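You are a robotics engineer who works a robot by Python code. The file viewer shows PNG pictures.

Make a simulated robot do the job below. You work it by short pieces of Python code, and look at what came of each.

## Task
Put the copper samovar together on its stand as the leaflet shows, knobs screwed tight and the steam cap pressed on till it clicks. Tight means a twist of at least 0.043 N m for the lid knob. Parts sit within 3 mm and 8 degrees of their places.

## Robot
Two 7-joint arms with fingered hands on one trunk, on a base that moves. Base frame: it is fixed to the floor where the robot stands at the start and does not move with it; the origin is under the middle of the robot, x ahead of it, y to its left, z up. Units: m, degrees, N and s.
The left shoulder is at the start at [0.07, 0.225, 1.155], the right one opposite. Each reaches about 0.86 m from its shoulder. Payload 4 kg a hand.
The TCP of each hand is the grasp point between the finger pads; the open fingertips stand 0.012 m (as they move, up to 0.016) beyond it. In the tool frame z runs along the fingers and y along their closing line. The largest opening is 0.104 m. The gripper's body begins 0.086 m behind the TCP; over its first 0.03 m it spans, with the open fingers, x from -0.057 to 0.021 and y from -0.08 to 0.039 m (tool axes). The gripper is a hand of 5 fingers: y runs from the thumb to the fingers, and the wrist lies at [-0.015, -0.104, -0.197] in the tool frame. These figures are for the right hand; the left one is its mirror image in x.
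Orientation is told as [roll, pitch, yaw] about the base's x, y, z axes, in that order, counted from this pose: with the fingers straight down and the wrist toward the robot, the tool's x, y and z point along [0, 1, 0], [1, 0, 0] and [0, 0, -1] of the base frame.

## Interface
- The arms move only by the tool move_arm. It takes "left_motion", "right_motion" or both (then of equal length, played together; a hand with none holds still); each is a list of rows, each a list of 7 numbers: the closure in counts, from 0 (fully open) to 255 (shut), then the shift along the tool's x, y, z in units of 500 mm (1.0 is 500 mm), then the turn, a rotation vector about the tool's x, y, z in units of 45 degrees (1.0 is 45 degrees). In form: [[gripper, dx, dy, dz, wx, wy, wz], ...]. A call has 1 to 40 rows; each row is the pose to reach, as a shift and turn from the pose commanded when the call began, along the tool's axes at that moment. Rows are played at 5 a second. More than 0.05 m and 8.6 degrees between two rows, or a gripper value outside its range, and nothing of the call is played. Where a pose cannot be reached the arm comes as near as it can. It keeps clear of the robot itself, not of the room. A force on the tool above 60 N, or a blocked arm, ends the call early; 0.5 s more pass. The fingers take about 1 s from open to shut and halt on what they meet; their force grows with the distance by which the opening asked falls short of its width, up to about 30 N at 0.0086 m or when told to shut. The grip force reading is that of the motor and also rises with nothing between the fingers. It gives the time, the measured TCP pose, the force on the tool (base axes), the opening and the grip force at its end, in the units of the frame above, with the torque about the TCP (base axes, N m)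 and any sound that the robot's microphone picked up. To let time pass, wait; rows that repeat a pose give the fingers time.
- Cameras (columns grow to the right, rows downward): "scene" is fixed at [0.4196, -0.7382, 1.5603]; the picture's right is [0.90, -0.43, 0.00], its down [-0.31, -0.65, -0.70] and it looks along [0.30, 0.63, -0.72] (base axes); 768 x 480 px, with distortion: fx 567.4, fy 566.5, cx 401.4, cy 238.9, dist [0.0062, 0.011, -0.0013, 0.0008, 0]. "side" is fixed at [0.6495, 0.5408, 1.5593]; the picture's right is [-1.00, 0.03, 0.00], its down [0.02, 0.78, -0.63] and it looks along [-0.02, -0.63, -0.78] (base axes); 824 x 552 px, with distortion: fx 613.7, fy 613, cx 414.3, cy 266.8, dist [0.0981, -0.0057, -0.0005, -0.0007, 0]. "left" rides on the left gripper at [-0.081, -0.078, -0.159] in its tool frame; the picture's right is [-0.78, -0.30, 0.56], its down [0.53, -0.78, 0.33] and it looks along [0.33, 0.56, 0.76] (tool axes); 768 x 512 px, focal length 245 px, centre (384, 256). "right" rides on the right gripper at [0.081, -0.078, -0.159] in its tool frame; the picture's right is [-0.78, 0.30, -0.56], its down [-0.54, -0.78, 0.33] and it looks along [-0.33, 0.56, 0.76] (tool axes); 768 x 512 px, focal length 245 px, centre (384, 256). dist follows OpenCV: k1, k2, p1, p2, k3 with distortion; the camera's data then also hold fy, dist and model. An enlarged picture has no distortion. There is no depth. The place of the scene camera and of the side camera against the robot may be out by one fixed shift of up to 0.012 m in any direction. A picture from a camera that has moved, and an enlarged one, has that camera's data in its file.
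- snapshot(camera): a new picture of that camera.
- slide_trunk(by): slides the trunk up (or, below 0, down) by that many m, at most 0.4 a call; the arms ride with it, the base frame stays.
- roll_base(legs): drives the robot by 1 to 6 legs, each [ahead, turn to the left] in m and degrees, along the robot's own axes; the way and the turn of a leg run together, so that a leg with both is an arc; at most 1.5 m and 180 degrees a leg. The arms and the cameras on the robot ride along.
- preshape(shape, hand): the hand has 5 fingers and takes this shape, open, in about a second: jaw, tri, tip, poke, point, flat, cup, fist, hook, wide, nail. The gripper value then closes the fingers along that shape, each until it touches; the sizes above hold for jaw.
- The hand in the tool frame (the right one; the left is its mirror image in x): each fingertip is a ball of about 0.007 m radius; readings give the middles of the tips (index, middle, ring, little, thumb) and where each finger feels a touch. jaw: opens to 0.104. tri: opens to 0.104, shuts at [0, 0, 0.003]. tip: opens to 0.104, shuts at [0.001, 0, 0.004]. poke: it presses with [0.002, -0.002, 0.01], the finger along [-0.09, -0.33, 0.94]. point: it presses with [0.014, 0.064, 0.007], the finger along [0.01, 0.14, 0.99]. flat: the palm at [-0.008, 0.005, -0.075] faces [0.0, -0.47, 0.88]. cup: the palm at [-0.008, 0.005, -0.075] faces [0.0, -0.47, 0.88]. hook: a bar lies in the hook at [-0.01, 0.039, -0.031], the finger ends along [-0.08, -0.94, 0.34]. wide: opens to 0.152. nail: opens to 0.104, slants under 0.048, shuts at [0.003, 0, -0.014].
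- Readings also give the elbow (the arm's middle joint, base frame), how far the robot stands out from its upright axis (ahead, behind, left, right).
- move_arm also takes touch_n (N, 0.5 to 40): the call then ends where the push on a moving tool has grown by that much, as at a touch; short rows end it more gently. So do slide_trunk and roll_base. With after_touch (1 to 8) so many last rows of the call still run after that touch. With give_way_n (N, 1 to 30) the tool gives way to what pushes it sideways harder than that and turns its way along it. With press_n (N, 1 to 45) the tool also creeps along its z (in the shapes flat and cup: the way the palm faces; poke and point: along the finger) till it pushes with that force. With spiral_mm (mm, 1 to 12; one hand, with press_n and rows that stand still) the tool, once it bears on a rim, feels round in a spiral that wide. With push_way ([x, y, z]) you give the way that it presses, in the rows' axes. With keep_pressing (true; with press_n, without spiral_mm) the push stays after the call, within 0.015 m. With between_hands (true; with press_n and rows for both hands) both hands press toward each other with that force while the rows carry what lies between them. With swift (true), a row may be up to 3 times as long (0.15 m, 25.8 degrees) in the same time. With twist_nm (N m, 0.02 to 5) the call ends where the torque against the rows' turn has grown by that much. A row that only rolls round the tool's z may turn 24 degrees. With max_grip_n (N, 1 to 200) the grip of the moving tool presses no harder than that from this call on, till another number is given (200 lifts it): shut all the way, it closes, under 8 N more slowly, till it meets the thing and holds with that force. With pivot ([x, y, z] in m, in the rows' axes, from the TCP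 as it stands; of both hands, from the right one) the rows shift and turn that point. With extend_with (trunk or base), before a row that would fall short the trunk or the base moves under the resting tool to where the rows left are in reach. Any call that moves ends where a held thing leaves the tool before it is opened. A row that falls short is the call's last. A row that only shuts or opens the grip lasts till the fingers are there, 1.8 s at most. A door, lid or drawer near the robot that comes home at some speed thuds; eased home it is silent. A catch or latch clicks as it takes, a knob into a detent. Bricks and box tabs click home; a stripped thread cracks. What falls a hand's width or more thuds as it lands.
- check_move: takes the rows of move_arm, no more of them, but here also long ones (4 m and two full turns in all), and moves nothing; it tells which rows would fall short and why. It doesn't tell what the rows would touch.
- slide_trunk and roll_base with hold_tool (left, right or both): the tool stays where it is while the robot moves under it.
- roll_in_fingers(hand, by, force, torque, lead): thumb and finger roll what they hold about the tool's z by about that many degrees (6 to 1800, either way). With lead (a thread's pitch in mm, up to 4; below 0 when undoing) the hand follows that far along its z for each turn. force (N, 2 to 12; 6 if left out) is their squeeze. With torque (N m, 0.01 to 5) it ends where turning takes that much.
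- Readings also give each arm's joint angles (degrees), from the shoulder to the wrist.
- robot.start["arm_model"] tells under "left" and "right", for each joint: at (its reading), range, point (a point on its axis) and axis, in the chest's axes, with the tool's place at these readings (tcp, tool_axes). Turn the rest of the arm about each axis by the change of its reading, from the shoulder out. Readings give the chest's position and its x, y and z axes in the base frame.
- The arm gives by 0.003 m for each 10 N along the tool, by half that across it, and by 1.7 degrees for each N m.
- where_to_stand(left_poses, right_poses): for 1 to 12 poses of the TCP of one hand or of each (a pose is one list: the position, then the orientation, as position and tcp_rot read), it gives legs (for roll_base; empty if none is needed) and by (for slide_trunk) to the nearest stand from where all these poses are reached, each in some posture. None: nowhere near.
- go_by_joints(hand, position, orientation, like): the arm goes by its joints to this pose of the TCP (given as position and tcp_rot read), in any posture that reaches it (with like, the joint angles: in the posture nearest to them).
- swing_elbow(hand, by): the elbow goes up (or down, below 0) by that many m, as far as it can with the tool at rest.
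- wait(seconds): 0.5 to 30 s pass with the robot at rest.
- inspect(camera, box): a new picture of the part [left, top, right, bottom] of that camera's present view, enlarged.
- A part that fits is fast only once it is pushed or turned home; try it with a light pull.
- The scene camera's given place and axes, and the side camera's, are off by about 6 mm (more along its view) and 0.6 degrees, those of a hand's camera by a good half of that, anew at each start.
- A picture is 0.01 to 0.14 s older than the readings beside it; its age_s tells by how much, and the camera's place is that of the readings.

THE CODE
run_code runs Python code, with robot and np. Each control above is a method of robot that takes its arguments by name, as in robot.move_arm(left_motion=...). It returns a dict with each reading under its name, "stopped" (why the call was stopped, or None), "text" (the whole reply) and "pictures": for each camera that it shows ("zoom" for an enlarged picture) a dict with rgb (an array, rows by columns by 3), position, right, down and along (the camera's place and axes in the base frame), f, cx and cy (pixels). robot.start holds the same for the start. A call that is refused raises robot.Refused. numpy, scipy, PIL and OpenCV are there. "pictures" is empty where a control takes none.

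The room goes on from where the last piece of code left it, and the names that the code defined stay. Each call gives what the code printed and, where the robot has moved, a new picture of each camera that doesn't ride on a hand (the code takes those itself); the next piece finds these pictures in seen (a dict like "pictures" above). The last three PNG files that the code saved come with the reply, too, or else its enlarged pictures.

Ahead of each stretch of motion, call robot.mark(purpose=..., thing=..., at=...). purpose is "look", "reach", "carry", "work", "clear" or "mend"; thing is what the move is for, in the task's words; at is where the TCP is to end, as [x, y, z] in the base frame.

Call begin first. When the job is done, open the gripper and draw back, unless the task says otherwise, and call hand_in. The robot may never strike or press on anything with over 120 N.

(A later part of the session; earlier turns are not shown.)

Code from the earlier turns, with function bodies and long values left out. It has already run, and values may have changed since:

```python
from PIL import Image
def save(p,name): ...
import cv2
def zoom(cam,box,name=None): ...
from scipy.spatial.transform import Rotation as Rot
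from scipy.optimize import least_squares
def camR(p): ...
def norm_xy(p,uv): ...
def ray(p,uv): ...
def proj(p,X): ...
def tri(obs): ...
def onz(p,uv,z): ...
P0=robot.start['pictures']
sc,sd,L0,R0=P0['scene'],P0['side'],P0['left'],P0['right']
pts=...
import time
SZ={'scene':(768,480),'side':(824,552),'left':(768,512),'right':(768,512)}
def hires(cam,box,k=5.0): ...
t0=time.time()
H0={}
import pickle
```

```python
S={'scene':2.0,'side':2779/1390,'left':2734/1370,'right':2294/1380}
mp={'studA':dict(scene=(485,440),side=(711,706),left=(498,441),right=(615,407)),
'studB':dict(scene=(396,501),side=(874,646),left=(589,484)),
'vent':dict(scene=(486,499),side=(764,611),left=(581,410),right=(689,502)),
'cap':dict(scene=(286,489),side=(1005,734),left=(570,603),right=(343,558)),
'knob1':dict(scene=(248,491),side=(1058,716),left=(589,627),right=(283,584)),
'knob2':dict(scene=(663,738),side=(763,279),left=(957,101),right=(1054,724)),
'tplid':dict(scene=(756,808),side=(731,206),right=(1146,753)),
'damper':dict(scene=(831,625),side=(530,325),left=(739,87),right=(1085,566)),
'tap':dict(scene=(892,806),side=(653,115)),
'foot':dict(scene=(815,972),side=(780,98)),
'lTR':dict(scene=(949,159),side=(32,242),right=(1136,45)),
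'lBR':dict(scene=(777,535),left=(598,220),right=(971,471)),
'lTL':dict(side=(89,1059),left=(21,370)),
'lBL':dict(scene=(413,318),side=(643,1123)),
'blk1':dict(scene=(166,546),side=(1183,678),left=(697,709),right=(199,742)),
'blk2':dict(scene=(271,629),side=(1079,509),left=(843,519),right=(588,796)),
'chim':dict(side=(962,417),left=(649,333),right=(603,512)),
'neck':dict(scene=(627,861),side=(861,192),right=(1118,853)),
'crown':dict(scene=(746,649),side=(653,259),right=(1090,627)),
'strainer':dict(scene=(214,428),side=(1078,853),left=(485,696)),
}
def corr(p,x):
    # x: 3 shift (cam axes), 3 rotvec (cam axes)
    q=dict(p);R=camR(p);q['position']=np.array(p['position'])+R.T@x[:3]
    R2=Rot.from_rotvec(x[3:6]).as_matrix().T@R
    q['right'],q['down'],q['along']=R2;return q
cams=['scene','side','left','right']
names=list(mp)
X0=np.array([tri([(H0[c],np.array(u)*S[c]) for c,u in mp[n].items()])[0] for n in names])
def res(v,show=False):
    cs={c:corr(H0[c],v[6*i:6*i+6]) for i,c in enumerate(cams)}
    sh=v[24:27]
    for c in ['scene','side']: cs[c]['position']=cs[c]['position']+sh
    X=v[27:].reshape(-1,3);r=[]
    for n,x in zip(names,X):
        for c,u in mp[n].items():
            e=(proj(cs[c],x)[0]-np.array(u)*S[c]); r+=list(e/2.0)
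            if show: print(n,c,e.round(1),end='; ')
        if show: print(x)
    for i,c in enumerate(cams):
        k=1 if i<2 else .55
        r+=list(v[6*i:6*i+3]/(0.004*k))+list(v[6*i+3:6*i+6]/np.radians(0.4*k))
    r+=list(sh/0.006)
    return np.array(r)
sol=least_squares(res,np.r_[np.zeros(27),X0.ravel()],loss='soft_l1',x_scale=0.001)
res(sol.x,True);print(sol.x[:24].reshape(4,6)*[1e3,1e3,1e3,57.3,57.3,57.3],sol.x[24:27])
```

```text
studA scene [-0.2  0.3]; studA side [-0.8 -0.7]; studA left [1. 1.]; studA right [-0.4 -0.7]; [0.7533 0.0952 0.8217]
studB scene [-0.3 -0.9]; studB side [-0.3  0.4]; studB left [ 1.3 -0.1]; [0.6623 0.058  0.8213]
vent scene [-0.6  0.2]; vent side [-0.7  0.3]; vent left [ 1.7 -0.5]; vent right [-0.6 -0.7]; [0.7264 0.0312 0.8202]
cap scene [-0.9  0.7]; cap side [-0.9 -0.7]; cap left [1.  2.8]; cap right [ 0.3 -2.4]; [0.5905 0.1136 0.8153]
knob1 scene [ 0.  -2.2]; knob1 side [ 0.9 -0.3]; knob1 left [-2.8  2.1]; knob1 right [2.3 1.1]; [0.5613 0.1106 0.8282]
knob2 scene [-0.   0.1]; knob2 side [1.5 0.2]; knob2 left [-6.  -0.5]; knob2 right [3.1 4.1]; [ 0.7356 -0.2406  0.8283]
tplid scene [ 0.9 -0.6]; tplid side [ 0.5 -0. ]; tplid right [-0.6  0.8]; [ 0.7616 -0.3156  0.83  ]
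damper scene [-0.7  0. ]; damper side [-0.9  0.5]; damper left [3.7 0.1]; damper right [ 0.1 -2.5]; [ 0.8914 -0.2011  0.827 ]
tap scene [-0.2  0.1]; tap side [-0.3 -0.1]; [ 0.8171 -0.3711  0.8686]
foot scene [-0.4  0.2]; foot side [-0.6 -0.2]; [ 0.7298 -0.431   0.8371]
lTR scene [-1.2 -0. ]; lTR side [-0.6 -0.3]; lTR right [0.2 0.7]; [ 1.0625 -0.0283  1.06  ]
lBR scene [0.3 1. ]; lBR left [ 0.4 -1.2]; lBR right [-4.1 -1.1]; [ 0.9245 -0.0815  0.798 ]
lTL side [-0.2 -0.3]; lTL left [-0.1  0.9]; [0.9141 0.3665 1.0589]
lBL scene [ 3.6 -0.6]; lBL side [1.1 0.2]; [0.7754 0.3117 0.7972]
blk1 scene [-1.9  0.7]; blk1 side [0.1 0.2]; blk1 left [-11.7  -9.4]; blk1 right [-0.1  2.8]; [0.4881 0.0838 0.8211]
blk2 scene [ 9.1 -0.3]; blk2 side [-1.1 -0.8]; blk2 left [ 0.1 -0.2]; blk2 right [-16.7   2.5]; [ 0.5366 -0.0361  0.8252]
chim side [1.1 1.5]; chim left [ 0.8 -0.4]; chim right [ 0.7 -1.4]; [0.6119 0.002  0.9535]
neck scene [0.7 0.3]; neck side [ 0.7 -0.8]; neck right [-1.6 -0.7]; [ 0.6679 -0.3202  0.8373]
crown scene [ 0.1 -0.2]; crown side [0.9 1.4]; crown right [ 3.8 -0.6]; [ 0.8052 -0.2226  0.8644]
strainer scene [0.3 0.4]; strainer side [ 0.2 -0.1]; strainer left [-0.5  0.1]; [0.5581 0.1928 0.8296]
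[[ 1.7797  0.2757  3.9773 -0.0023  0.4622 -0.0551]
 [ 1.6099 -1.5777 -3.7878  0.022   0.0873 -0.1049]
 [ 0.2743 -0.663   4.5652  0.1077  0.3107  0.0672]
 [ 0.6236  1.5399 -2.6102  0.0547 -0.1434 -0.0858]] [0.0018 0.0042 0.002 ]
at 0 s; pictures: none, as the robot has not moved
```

```python
from scipy.ndimage import map_coordinates, gaussian_filter
CAL={c:sol.x[6*i:6*i+6].copy() for i,c in enumerate(cams)}; SH=sol.x[24:27].copy()
def fix(p,cam=None):
    cam=cam or p['cam']; q=corr(p,CAL[cam]); q['cam']=cam
    if cam in('scene','side'): q['position']=q['position']+SH
    return q
C0={c:fix(H0[c]) for c in cams}
def circ(c,r,n=120,a0=0,a1=360):
    a=np.radians(np.linspace(a0,a1,n,endpoint=(a1-a0<360)));return np.c_[c[0]+r*np.cos(a),c[1]+r*np.sin(a),np.full(n,c[2])]
def edges(p,P,w=6,pol=0):
    uv=proj(p,P); t=np.gradient(uv,axis=0); t/=np.linalg.norm(t,axis=1)[:,None]+1e-9; n=np.c_[t[:,1],-t[:,0]]
    s=np.arange(-w-1,w+1.01,0.5); im=p['rgb']; Hh,Ww=im.shape[:2]
    ok=(uv[:,0]>w+3)&(uv[:,0]<Ww-w-4)&(uv[:,1]>w+3)&(uv[:,1]<Hh-w-4)
    prof=0
    for dt in(-1.5,0,1.5):
        xy=uv[:,None,:]+n[:,None,:]*s[None,:,None]+dt*t[:,None,:]
        prof=prof+np.stack([map_coordinates(im[...,k],[xy[...,1],xy[...,0]],order=1,output=float,mode='nearest') for k in range(3)],-1)
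    prof=gaussian_filter(prof/3,(0,1.2,0))
    g=np.linalg.norm(np.gradient(prof,axis=1),axis=2); g[:,:2]=0; g[:,-2:]=0
    gw=g*np.exp(-0.5*(s/(w*0.9))**2)[None]
    i=gw.argmax(1); ii=np.arange(len(uv))
    a,b,c=g[ii,i-1],g[ii,i],g[ii,np.minimum(i+1,len(s)-1)]
    den=a-2*b+c; off=np.clip(np.where(np.abs(den)>1e-6,0.5*(a-c)/np.where(np.abs(den)>1e-6,den,1),0),-1,1)
    d=s[i]+off*0.5
    return uv+n*d[:,None],n,ok&(b>0.8)
def fitcirc(ps,c,r,ws=(8,5,3),fixz=False,fixr=False,arcs=None,ret=False):
    v=np.r_[c,r].astype(float); v0=v.copy(); arcs=arcs or [(0,360)]*len(ps)
    for w in ws:
        E=[edges(p,circ(v[:3],v[3],120,*a),w) for p,a in zip(ps,arcs)]
        def f(v):
            o=[(((proj(p,circ(v[:3],v[3],120,*a))-e)*n).sum(1))[ok] for p,a,(e,n,ok) in zip(ps,arcs,E)]
            return np.r_[np.concatenate(o),(v[2]-v0[2])*(1e6 if fixz else 0),(v[3]-v0[3])*(1e6 if fixr else 0)]
        s_=least_squares(f,v,loss='cauchy',f_scale=0.7,x_scale=0.001);v=s_.x
    rr=f(v)[:-2]
    if ret: return v,(np.abs(rr)<1).mean(),E
    return v,round(float((np.abs(rr)<1).mean()),2)
def crop(p,X,half=0.05,curves=(),size=520,pts=(),gain=1.0):
    u=proj(p,X)[0]; d=(np.array(X)-p['position'])@camR(p)[2]; h=half*p['f']/d; s=size/(2*h)
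    M=np.array([[s,0,size/2-s*u[0]],[0,s,size/2-s*u[1]]])
    im=cv2.warpAffine(np.asarray(p['rgb']).astype(np.uint8),M,(size,size),flags=cv2.INTER_CUBIC)
    if gain!=1: im=(255*(im/255.)**(1/gain)).astype(np.uint8)
    cols=[(0,255,255),(255,0,255),(0,255,0),(255,255,0),(80,160,255),(255,80,80)]
    for i,P in enumerate(curves):
        q=proj(p,P)*s+M[:,2]
        for a in q: cv2.circle(im,(int(round(a[0]*16)),int(round(a[1]*16))),10,cols[i%6],-1,cv2.LINE_AA,4)
    for P in pts:
        q=(proj(p,P)*s+M[:,2])[0]; cv2.drawMarker(im,(int(round(q[0])),int(round(q[1]))),(255,255,255),cv2.MARKER_CROSS,9,1)
    q=dict(p);q.update(rgb=im,f=p['f']*s,cx=p['cx']*s+M[0,2],cy=p['cy']*s+M[1,2])
    if 'fy' in p:q['fy']=p['fy']*s
    return q
def sheet(cs,name='a.png',ncol=3):
    ims=[c['rgb'] for c in cs]
    while len(ims)%ncol and len(ims)>ncol: ims.append(ims[0]*0)
    Image.fromarray(np.vstack([np.hstack(ims[i:i+ncol]) for i in range(0,len(ims),ncol)])).save(name)
def rad(c,cam,uv):
    return np.linalg.norm(onz(C0[cam],np.array(uv)*S[cam],c[2])[:2]-np.array(c[:2]))
def c2(a,b): return tri([(C0['scene'],np.array(a)*2),(C0['side'],np.array(b)*S['side'])])[0]
ini={
'bigring':(c2((587,597),(725,474)),'side',(821,468),['scene','side','left','right']),
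'smallring':(c2((470,686),(900,415)),'side',(859,416),['scene','side','left','right']),
'foot_top':(c2((815,972),(780,98)),'side',(816,97),['scene','side']),
'foot_rim':(c2((809,996),(782,125)),'side',(853,125),['scene','side']),
'neck_o':(c2((627,861),(861,192)),'side',(906,192),['scene','side','right']),
'neck_i':(c2((627,861),(861,192)),'side',(901,192),['scene','side','right']),
'crown_o':(c2((746,649),(653,259)),'side',(710,259),['scene','side','right']),
'crown_i':(c2((746,649),(653,259)),'side',(699,259),['scene','side','right']),
'lid_o':(c2((441,480),(795,690)),'side',(918,690),['scene','side','left','right']),
'lid_hole':(c2((443,468),(794,677)),'side',(831,677),['scene','side','left']),
'lid_col':(c2((443,468),(794,677)),'side',(841,677),['scene','side','left']),
'chim_o':(np.array([0.6119,0.002,0.9535]),'side',(999,417),['side','left','right']),
'chim_i':(np.array([0.6119,0.002,0.9535]),'side',(992,417),['side','left','right']),
'str_o':(np.array([0.5581,0.1928,0.8296]),'side',(1133,853),['scene','side','left','right']),
'str_i':(np.array([0.5581,0.1928,0.8296]),'side',(1115,853),['scene','side','left','right']),
'bowl_o':(c2((135,476),(1209,797)),'side',(1276,797),['scene','side','left','right']),
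'tplid_o':(c2((754,827),(733,227)),'side',(769,227),['scene','side','right']),
'damp_o':(c2((830,639),(532,340)),'side',(562,340),['scene','side','left']),
'pot_i':(c2((330,329),(855,906)),'side',(903,906),['side','right']),
'pot_o':(c2((330,329),(855,906)),'side',(914,906),['side','right']),
}
G={}
for k,(c,cam,uv,cl) in ini.items():
    r=rad(c,cam,uv); v,q=fitcirc([C0[x] for x in cl],c,r); G[k]=v; print(k,c,round(r,4),'->',v,q)
```

```text
bigring [ 0.7567 -0.0852  0.8061] 0.0615 -> [ 0.7569 -0.0849  0.8074  0.0615] 0.47
smallring [ 0.6442 -0.13    0.809 ] 0.0266 -> [ 0.6437 -0.13    0.8103  0.0257] 0.52
foot_top [ 0.7297 -0.431   0.8371] 0.0276 -> [ 0.7292 -0.4302  0.8384  0.0264] 0.74
foot_rim [ 0.7296 -0.4317  0.8111] 0.0549 -> [ 0.7292 -0.4302  0.8142  0.0551] 0.86
neck_o [ 0.668  -0.3199  0.8372] 0.0321 -> [ 0.668  -0.3201  0.8385  0.0325] 0.58
neck_i [ 0.668  -0.3199  0.8372] 0.0286 -> [ 0.668  -0.3201  0.8386  0.0285] 0.56
crown_o [ 0.8052 -0.2228  0.8647] 0.0375 -> [ 0.8056 -0.2224  0.8663  0.0381] 0.86
crown_i [ 0.8052 -0.2228  0.8647] 0.0302 -> [ 0.8056 -0.2224  0.8663  0.0305] 0.89
lid_o [0.7076 0.0785 0.8092] 0.07 -> [0.7077 0.0771 0.8135 0.0703] 0.63
lid_hole [0.7085 0.0775 0.8219] 0.0219 -> [0.7076 0.0773 0.8217 0.0208] 0.77
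lid_col [0.7085 0.0775 0.8219] 0.0275 -> [0.7076 0.0773 0.8217 0.0261] 0.83
chim_o [0.6119 0.002  0.9535] 0.0193 -> [0.6122 0.0022 0.9527 0.02  ] 0.47
chim_i [0.6119 0.002  0.9535] 0.0156 -> [0.6126 0.0018 0.9525 0.0163] 0.56
str_o [0.5581 0.1928 0.8296] 0.0283 -> [0.5582 0.1929 0.8316 0.0281] 0.6
str_i [0.5581 0.1928 0.8296] 0.019 -> [0.5579 0.1925 0.8306 0.0189] 0.56
bowl_o [0.4862 0.1626 0.8292] 0.0356 -> [0.4862 0.163  0.8311 0.035 ] 0.72
tplid_o [ 0.7621 -0.3161  0.8096] 0.0261 -> [ 0.7617 -0.3156  0.8113  0.026 ] 0.76
damp_o [ 0.8928 -0.2018  0.8123] 0.0205 -> [ 0.8923 -0.2015  0.813   0.02  ] 0.76
pot_i [0.6731 0.234  0.8648] 0.0243 -> [0.6715 0.2345 0.8657 0.0229] 0.71
pot_o [0.6731 0.234  0.8648] 0.0296 -> [0.673  0.2337 0.8671 0.0296] 0.45
at 0 s; pictures: none, as the robot has not moved
```

```python
def cc(k): return circ(G[k][:3],G[k][3],60)
cs=[]
for cam in ['scene','side']:
    cs+= [crop(C0[cam],G['foot_rim'][:3],0.07,[cc('foot_top'),cc('foot_rim'),circ([*G['foot_rim'][:2],0.802],0.055,60)],gain=1.6),
      crop(C0[cam],G['neck_o'][:3]-[0,0,.015],0.05,[cc('neck_o'),cc('neck_i'),circ([*G['neck_o'][:2],0.802],0.0325,60)],gain=1.6),
      crop(C0[cam],G['bigring'][:3],0.08,[cc('bigring')],gain=1.2)]
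sheet(cs,'a.png')
cs=[crop(C0[cam],[0.89,-0.35,0.87],0.13,size=800,gain=1.5) for cam in ['scene','side']]
sheet(cs,'b.png'); BC=cs
```

```text
at 0 s; pictures: a.png, b.png
```

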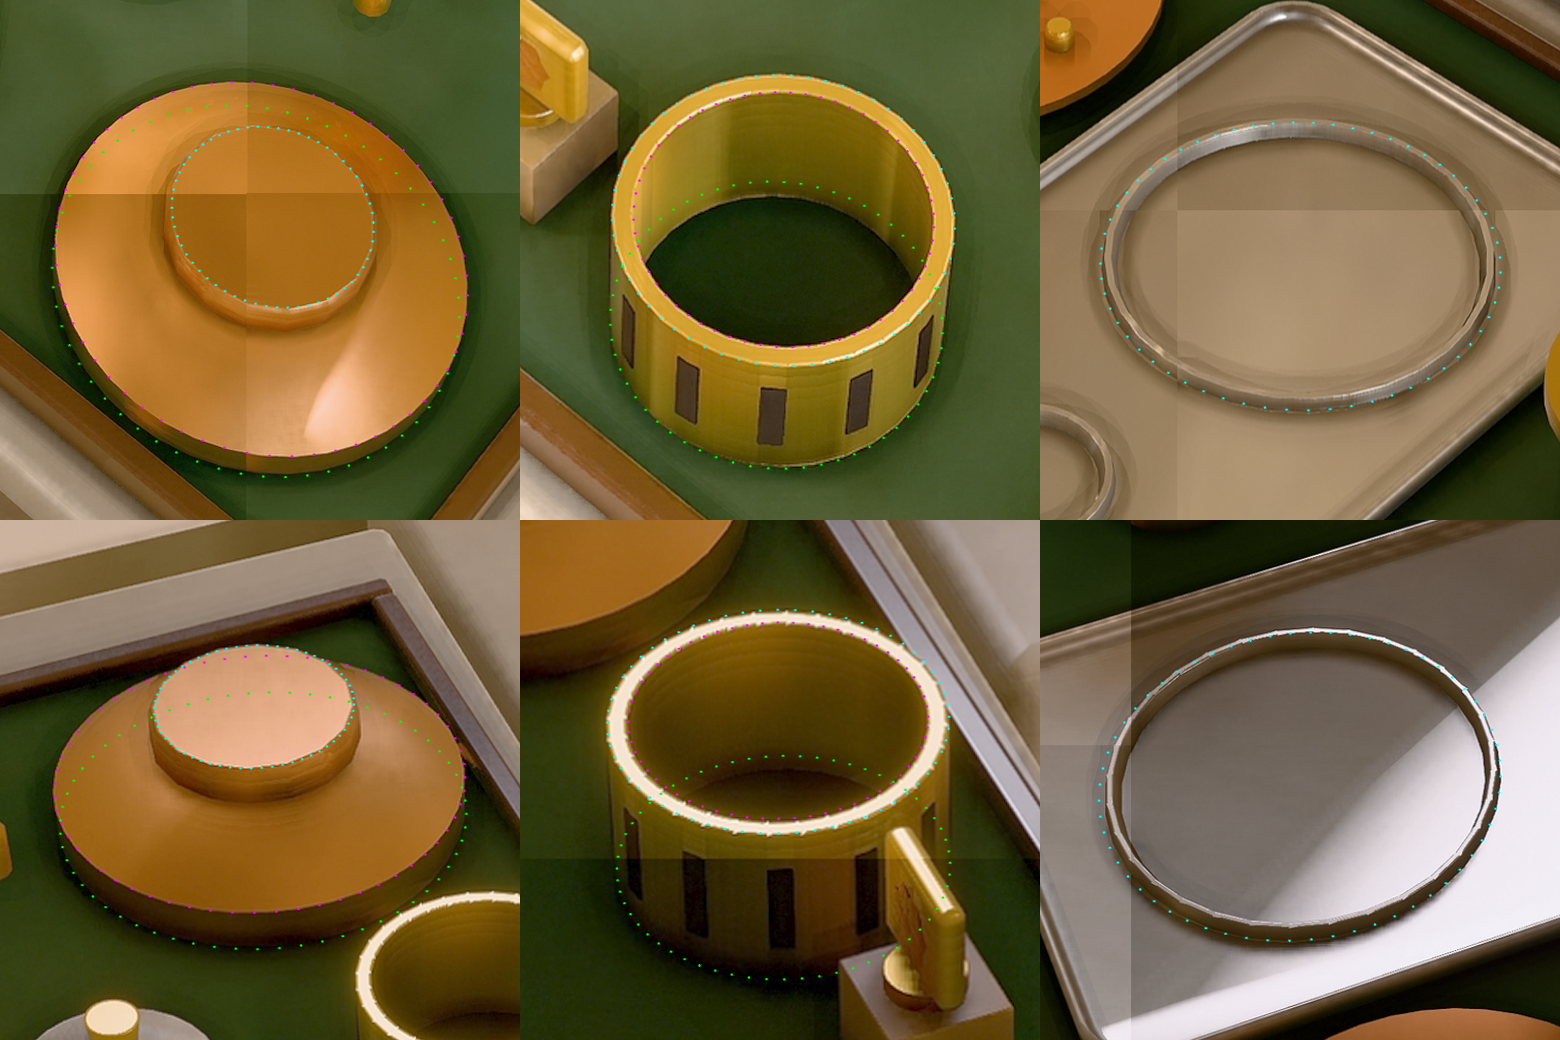

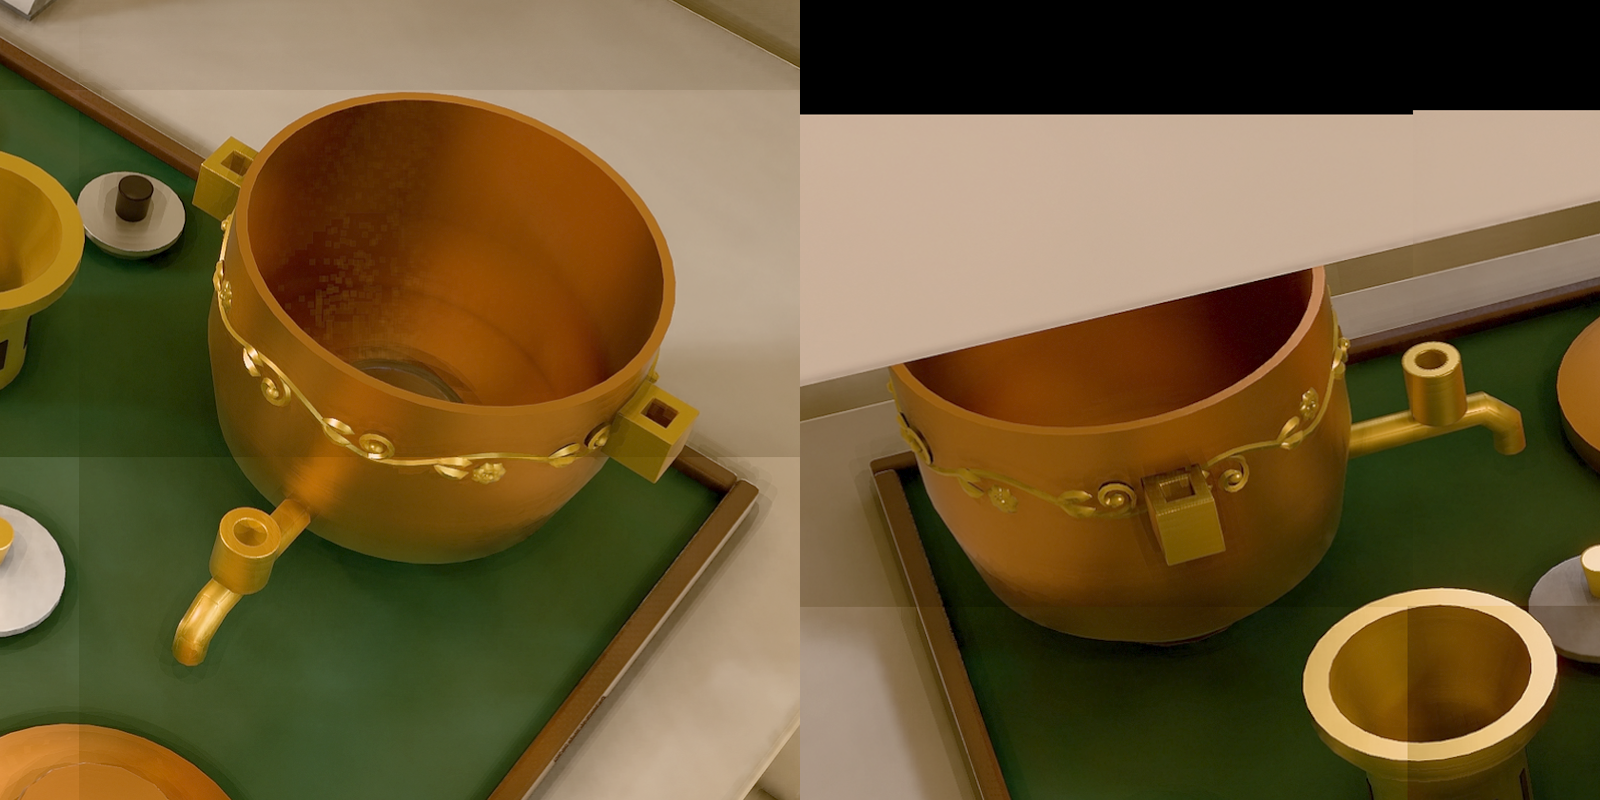

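```python
a,b=BC
def t2(u,v): 
    X,e=tri([(a,u),(b,(v[0]-800,v[1]))]); return X,(e*1000).round(1)
print('tap',t2((251,530),(1432,359)))
print('sockL',t2((236,160),(1180,488)))
print('spout tip',t2((188,657),(1511,446)))
for z in (0.92,0.93,0.94):
    P=np.array([onz(a,u,z) for u in [(236,210),(410,93),(675,290),(510,414),(300,118),(600,160),(640,380),(330,345)]])
    Q=np.array([onz(b,(u[0]-800,u[1]),z) for u in [(892,368),(1080,435),(1325,272),(1250,400),(960,416)]])
    for PP in(P,Q):
        A=np.c_[2*PP[:,:2],np.ones(len(PP))];s=np.linalg.lstsq(A,(PP[:,:2]**2).sum(1),rcond=None)[0];print(z,s[:2],np.sqrt(s[2]+s[0]**2+s[1]**2))
```

```text
tap (array([ 0.817 , -0.3714,  0.8687]), array([0.2, 0.2]))
sockL (array([ 0.8787, -0.2628,  0.9052]), array([0.1, 0.1]))
spout tip (array([ 0.7961, -0.3808,  0.8245]), array([0.4, 0.4]))
0.92 [ 0.9112 -0.3341] 0.06767567330406354
0.92 [ 0.9069 -0.3354] 0.06771332344398583
0.93 [ 0.9036 -0.3403] 0.06661699830449253
0.93 [ 0.9029 -0.3217] 0.06666389188453538
0.94 [ 0.896  -0.3466] 0.06555832330491175
0.94 [ 0.8989 -0.308 ] 0.06561446032508476
at 0 s; pictures: none, as the robot has not moved
```

```python
G['body_o'],q=fitcirc([C0['scene'],C0['side']],[0.9085,-0.3345,0.9205],0.0677,ws=(5,3,2));print(G['body_o'],q)
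G['body_i'],q=fitcirc([C0['scene'],C0['side']],G['body_o'][:3],0.0645,ws=(3,2));print(G['body_i'],q)
HC=[crop(C0[c],[0.525,0.03,0.835],0.085,size=760,gain=1.4) for c in cams]
sheet(HC,'a.png',2)
KC=[crop(C0[c],[0.63,-0.265,0.83],0.035,size=500,gain=1.4) for c in cams]+[crop(C0[c],[0.575,0.112,0.815],0.04,size=500,gain=1.8) for c in cams]
sheet(KC,'b.png',4)
```

```text
[ 0.9081 -0.3352  0.9223  0.0681] 0.88
[ 0.908  -0.3352  0.9224  0.0645] 0.88
at 0 s; pictures: a.png, b.png
```

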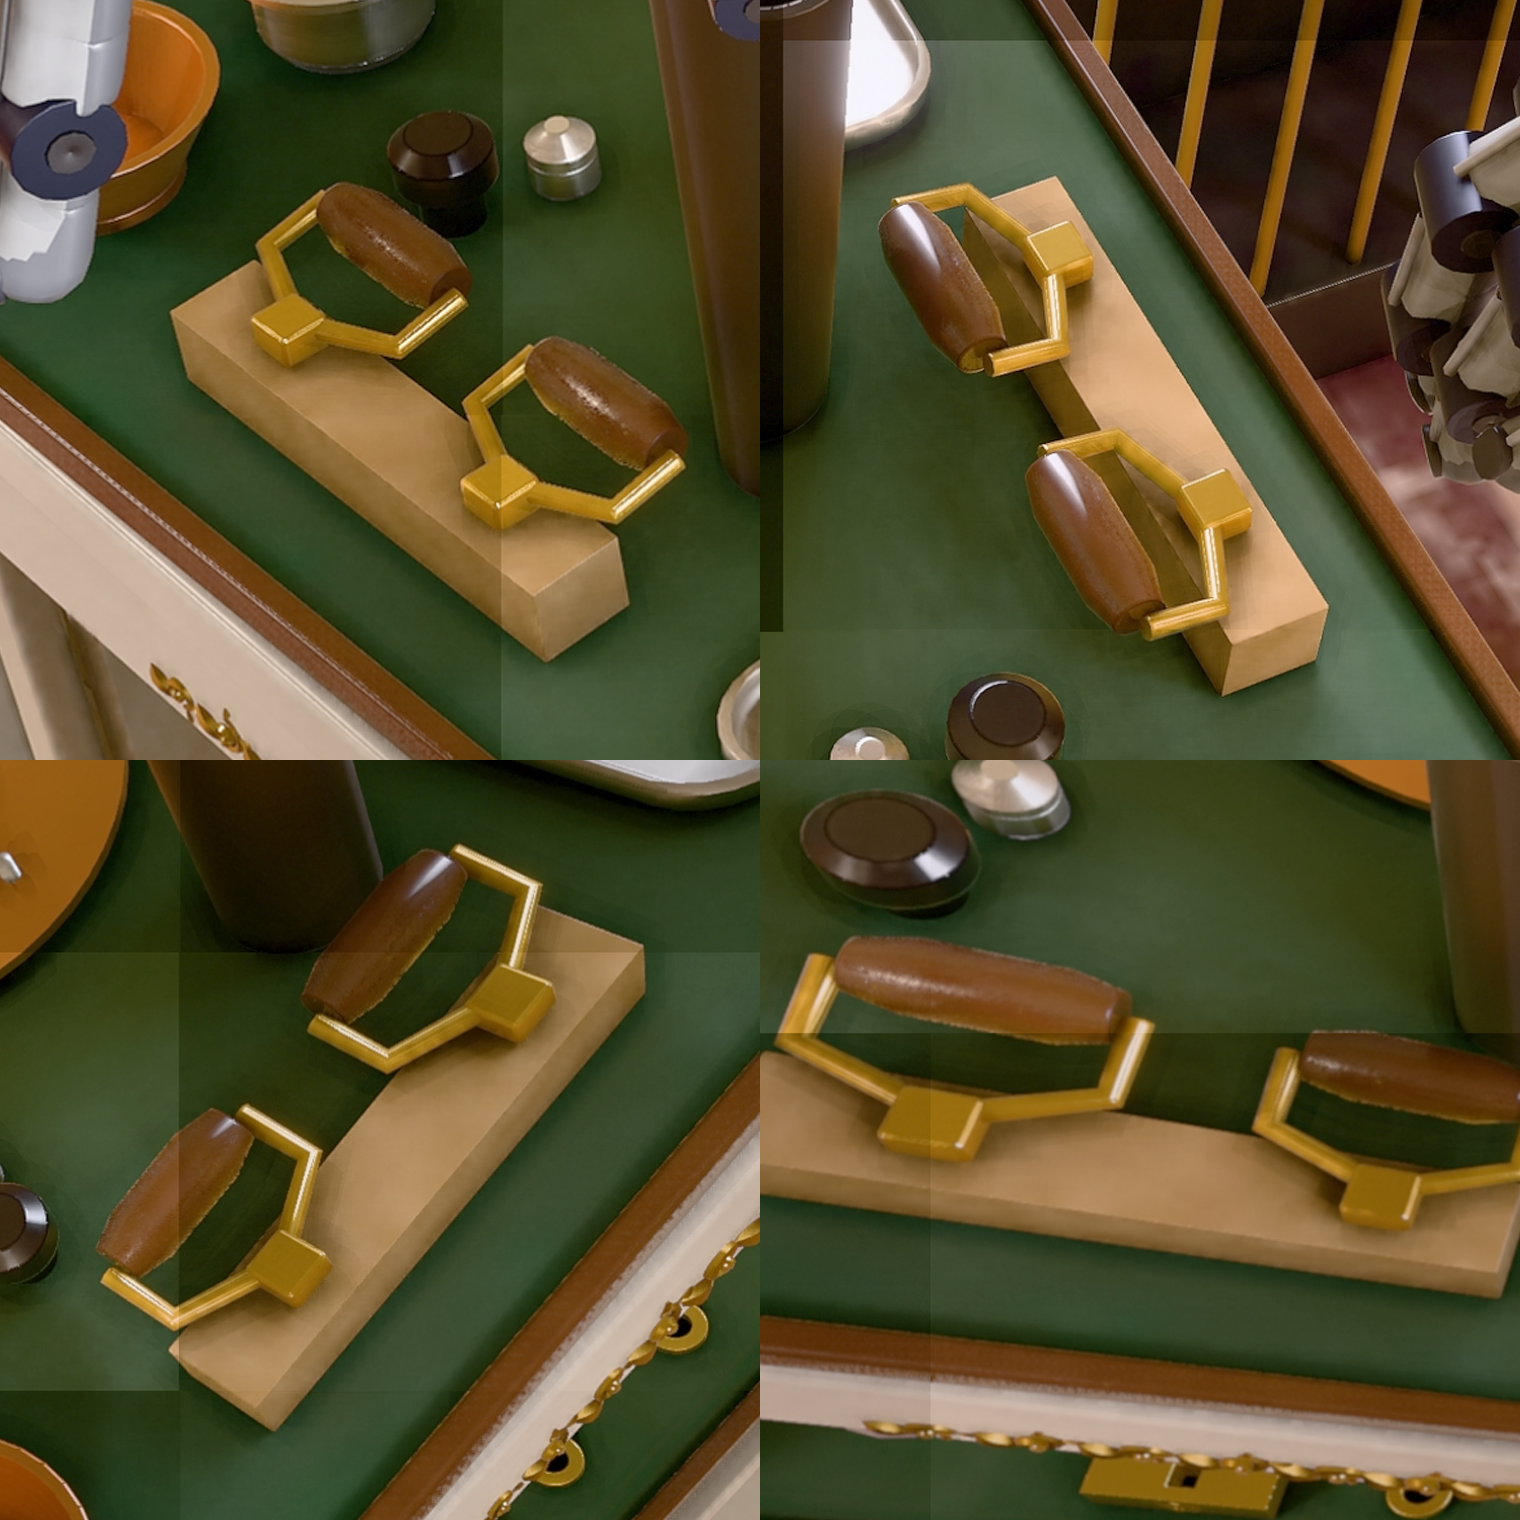

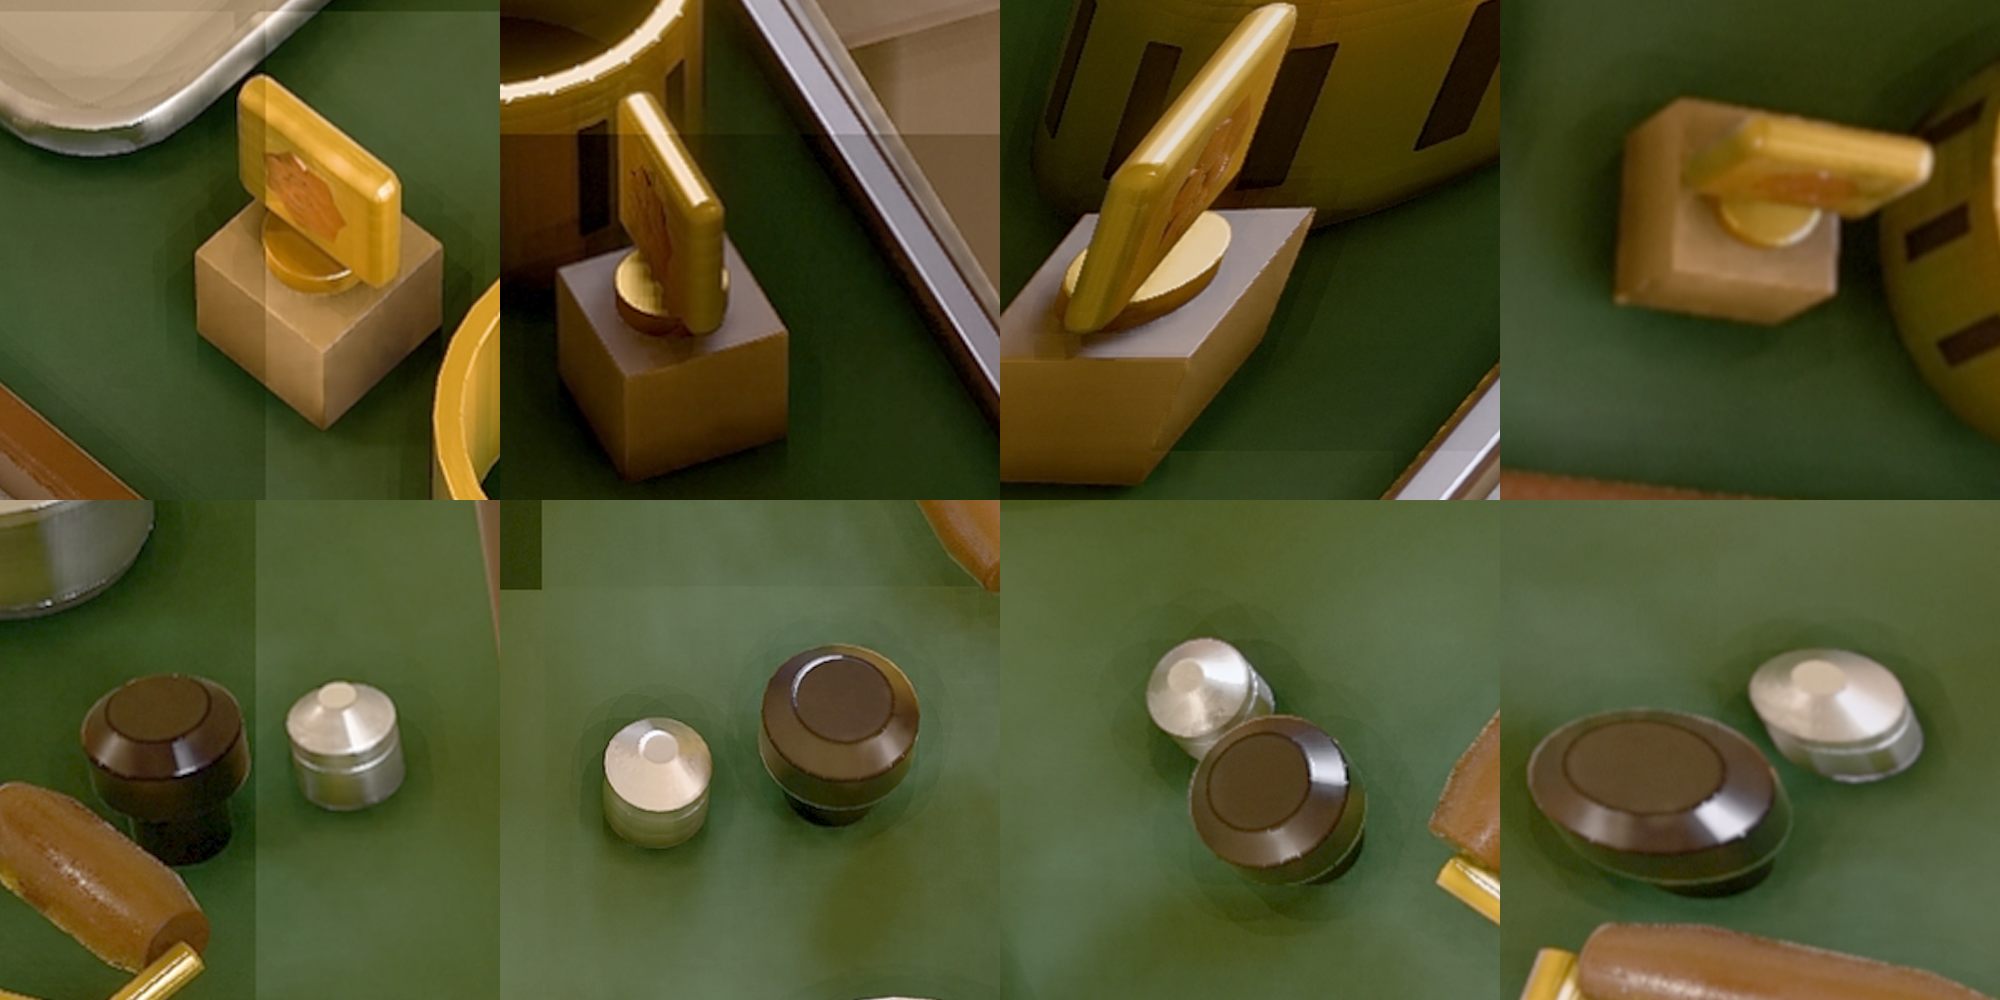

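```python
def tc(cs,uvs,size,ncol):
    obs=[]
    for i,(c,u) in enumerate(zip(cs,uvs)):
        if u is not None: obs.append((c,(u[0]%size,u[1]%size)))
    X,e=tri(obs);return X,(e*1000).round(1)
for n,u in {'h1blk':[(288,321),(1216,497),(292,1264),(934,1117)],'h2blk':[(499,483),(1060,246),(514,994),(1380,1192)],
 'h1endL':[(322,192),(1147,626),(108,1276),(820,960)],'h1endR':[(461,297),(1043,449),(243,1110),(1141,1024)],
 'h2endL':[(533,345),(990,362),(315,1023),(1286,1053)],'h2endR':[(678,460),(897,198),(457,850),None],
 'h1elbL':[(264,247),(1220,606),(176,1319),(787,1038)],'h1elbR':[(400,348),(1114,438),(313,1155),(1112,1098)],
 'blkA':[(171,313),(1328,605),(276,1430),None],'blkB':[(538,595),(1057,177),(642,945),None],'blkC':[(616,537),(967,208),None,None],'blkA0':[(186,377),(1316,660),None,None]}.items():
    print(n,*tc(HC,u,760,2))
for n,u in {'keyL':[(255,85),(705,205),(1137,175),(1753,130)],'keyR':[(385,187),(634,100),(1277,12),(1915,155)],
  'kb1':[(196,254),(787,333),(1190,357),None],'kb2':[(443,245),None,None,None],'kb3':[(325,348),None,(1314,208),(1837,283)]}.items():
    if sum(x is not None for x in u)>1: print(n,*tc(KC[:4],u,500,4))
for n,u in {'knob1':[(159,708),(843,698),(1260,782),(1645,766)],'cap':[(337,694),(658,746),(1188,677),(1820,677)]}.items(): print(n,*tc(KC[4:],u,500,4))
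d=G['smallring'][:2]-G['bigring'][:2]; print('tray dir',np.degrees(np.arctan2(-d[1],-d[0])),np.linalg.norm(d))
TH=np.radians(21.7);U=np.array([np.cos(TH),np.sin(TH),0]);V=np.array([-np.sin(TH),np.cos(TH),0]);Z=np.array([0,0,1.])
def uv(X): X=np.array(X);return np.array([X@U,X@V,X[2]])
for n,(a_,b_) in {'matFR':((846,1172),(826,57)),'matBR':((1155,787),(400,163)),'matFL':((35,500),(1357,870))}.items(): print(n,c2(a_,b_),uv(c2(a_,b_)))
Image.fromarray(np.asarray(R0['rgb']).astype(np.uint8)).resize((1536,1024),Image.BICUBIC).save('a.png')
Image.fromarray(np.asarray(sd['rgb']).astype(np.uint8)).resize((1648,1104),Image.BICUBIC).save('b.png')
Image.fromarray(np.asarray(sc['rgb']).astype(np.uint8)).resize((1536,960),Image.BICUBIC).save('c.png')
```

```text
h1blk [0.5114 0.0599 0.8323] [0.6 0.3 0.2 0.4]
h2blk [ 0.5394 -0.01    0.8327] [0.4 0.3 0.2 0.4]
h1endL [0.5299 0.0946 0.8355] [0.8 0.4 0.5 1.4]
h1endR [0.5486 0.0482 0.8348] [0.7 0.3 0.9 1.2]
h2endL [0.5582 0.0246 0.8355] [1.2 0.1 0.5 1.5]
h2endR [ 0.5766 -0.022   0.8354] [0.6 0.8 0.8]
h1elbL [0.5134 0.0875 0.8316] [0.2 0.1 0.4 0.5]
h1elbR [0.532  0.0422 0.8305] [0.8 0.4 0.3 0.9]
blkA [0.4869 0.0831 0.8227] [2.7 1.5 3.9]
blkB [ 0.5378 -0.037   0.8239] [1.  1.2 0.3]
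blkC [ 0.559  -0.0282  0.8241] [0.4 0.4]
blkA0 [0.4886 0.0841 0.8029] [0.2 0.2]
keyL [ 0.6368 -0.2523  0.8494] [0.2 0.5 0.9 0.3]
keyR [ 0.6461 -0.2753  0.849 ] [0.4 0.3 0.4 0.2]
kb1 [ 0.6254 -0.2569  0.822 ] [0.4 0.4 0.7]
kb3 [ 0.6351 -0.2801  0.8228] [0.6 0.7 1. ]
knob1 [0.5614 0.1113 0.8292] [0.7 0.4 0.5 0.8]
cap [0.5901 0.1135 0.8193] [0.7 0.1 0.5 0.9]
tray dir 21.736865923520543 0.12182890090244809
matFR [ 0.6956 -0.5252  0.806 ] [ 0.4521 -0.7452  0.806 ]
matBR [ 1.0191 -0.3994  0.8056] [ 0.7992 -0.7479  0.8056]
matFL [0.4097 0.1954 0.8066] [0.4529 0.0301 0.8066]
at 0 s; pictures: a.png, b.png, c.png
```

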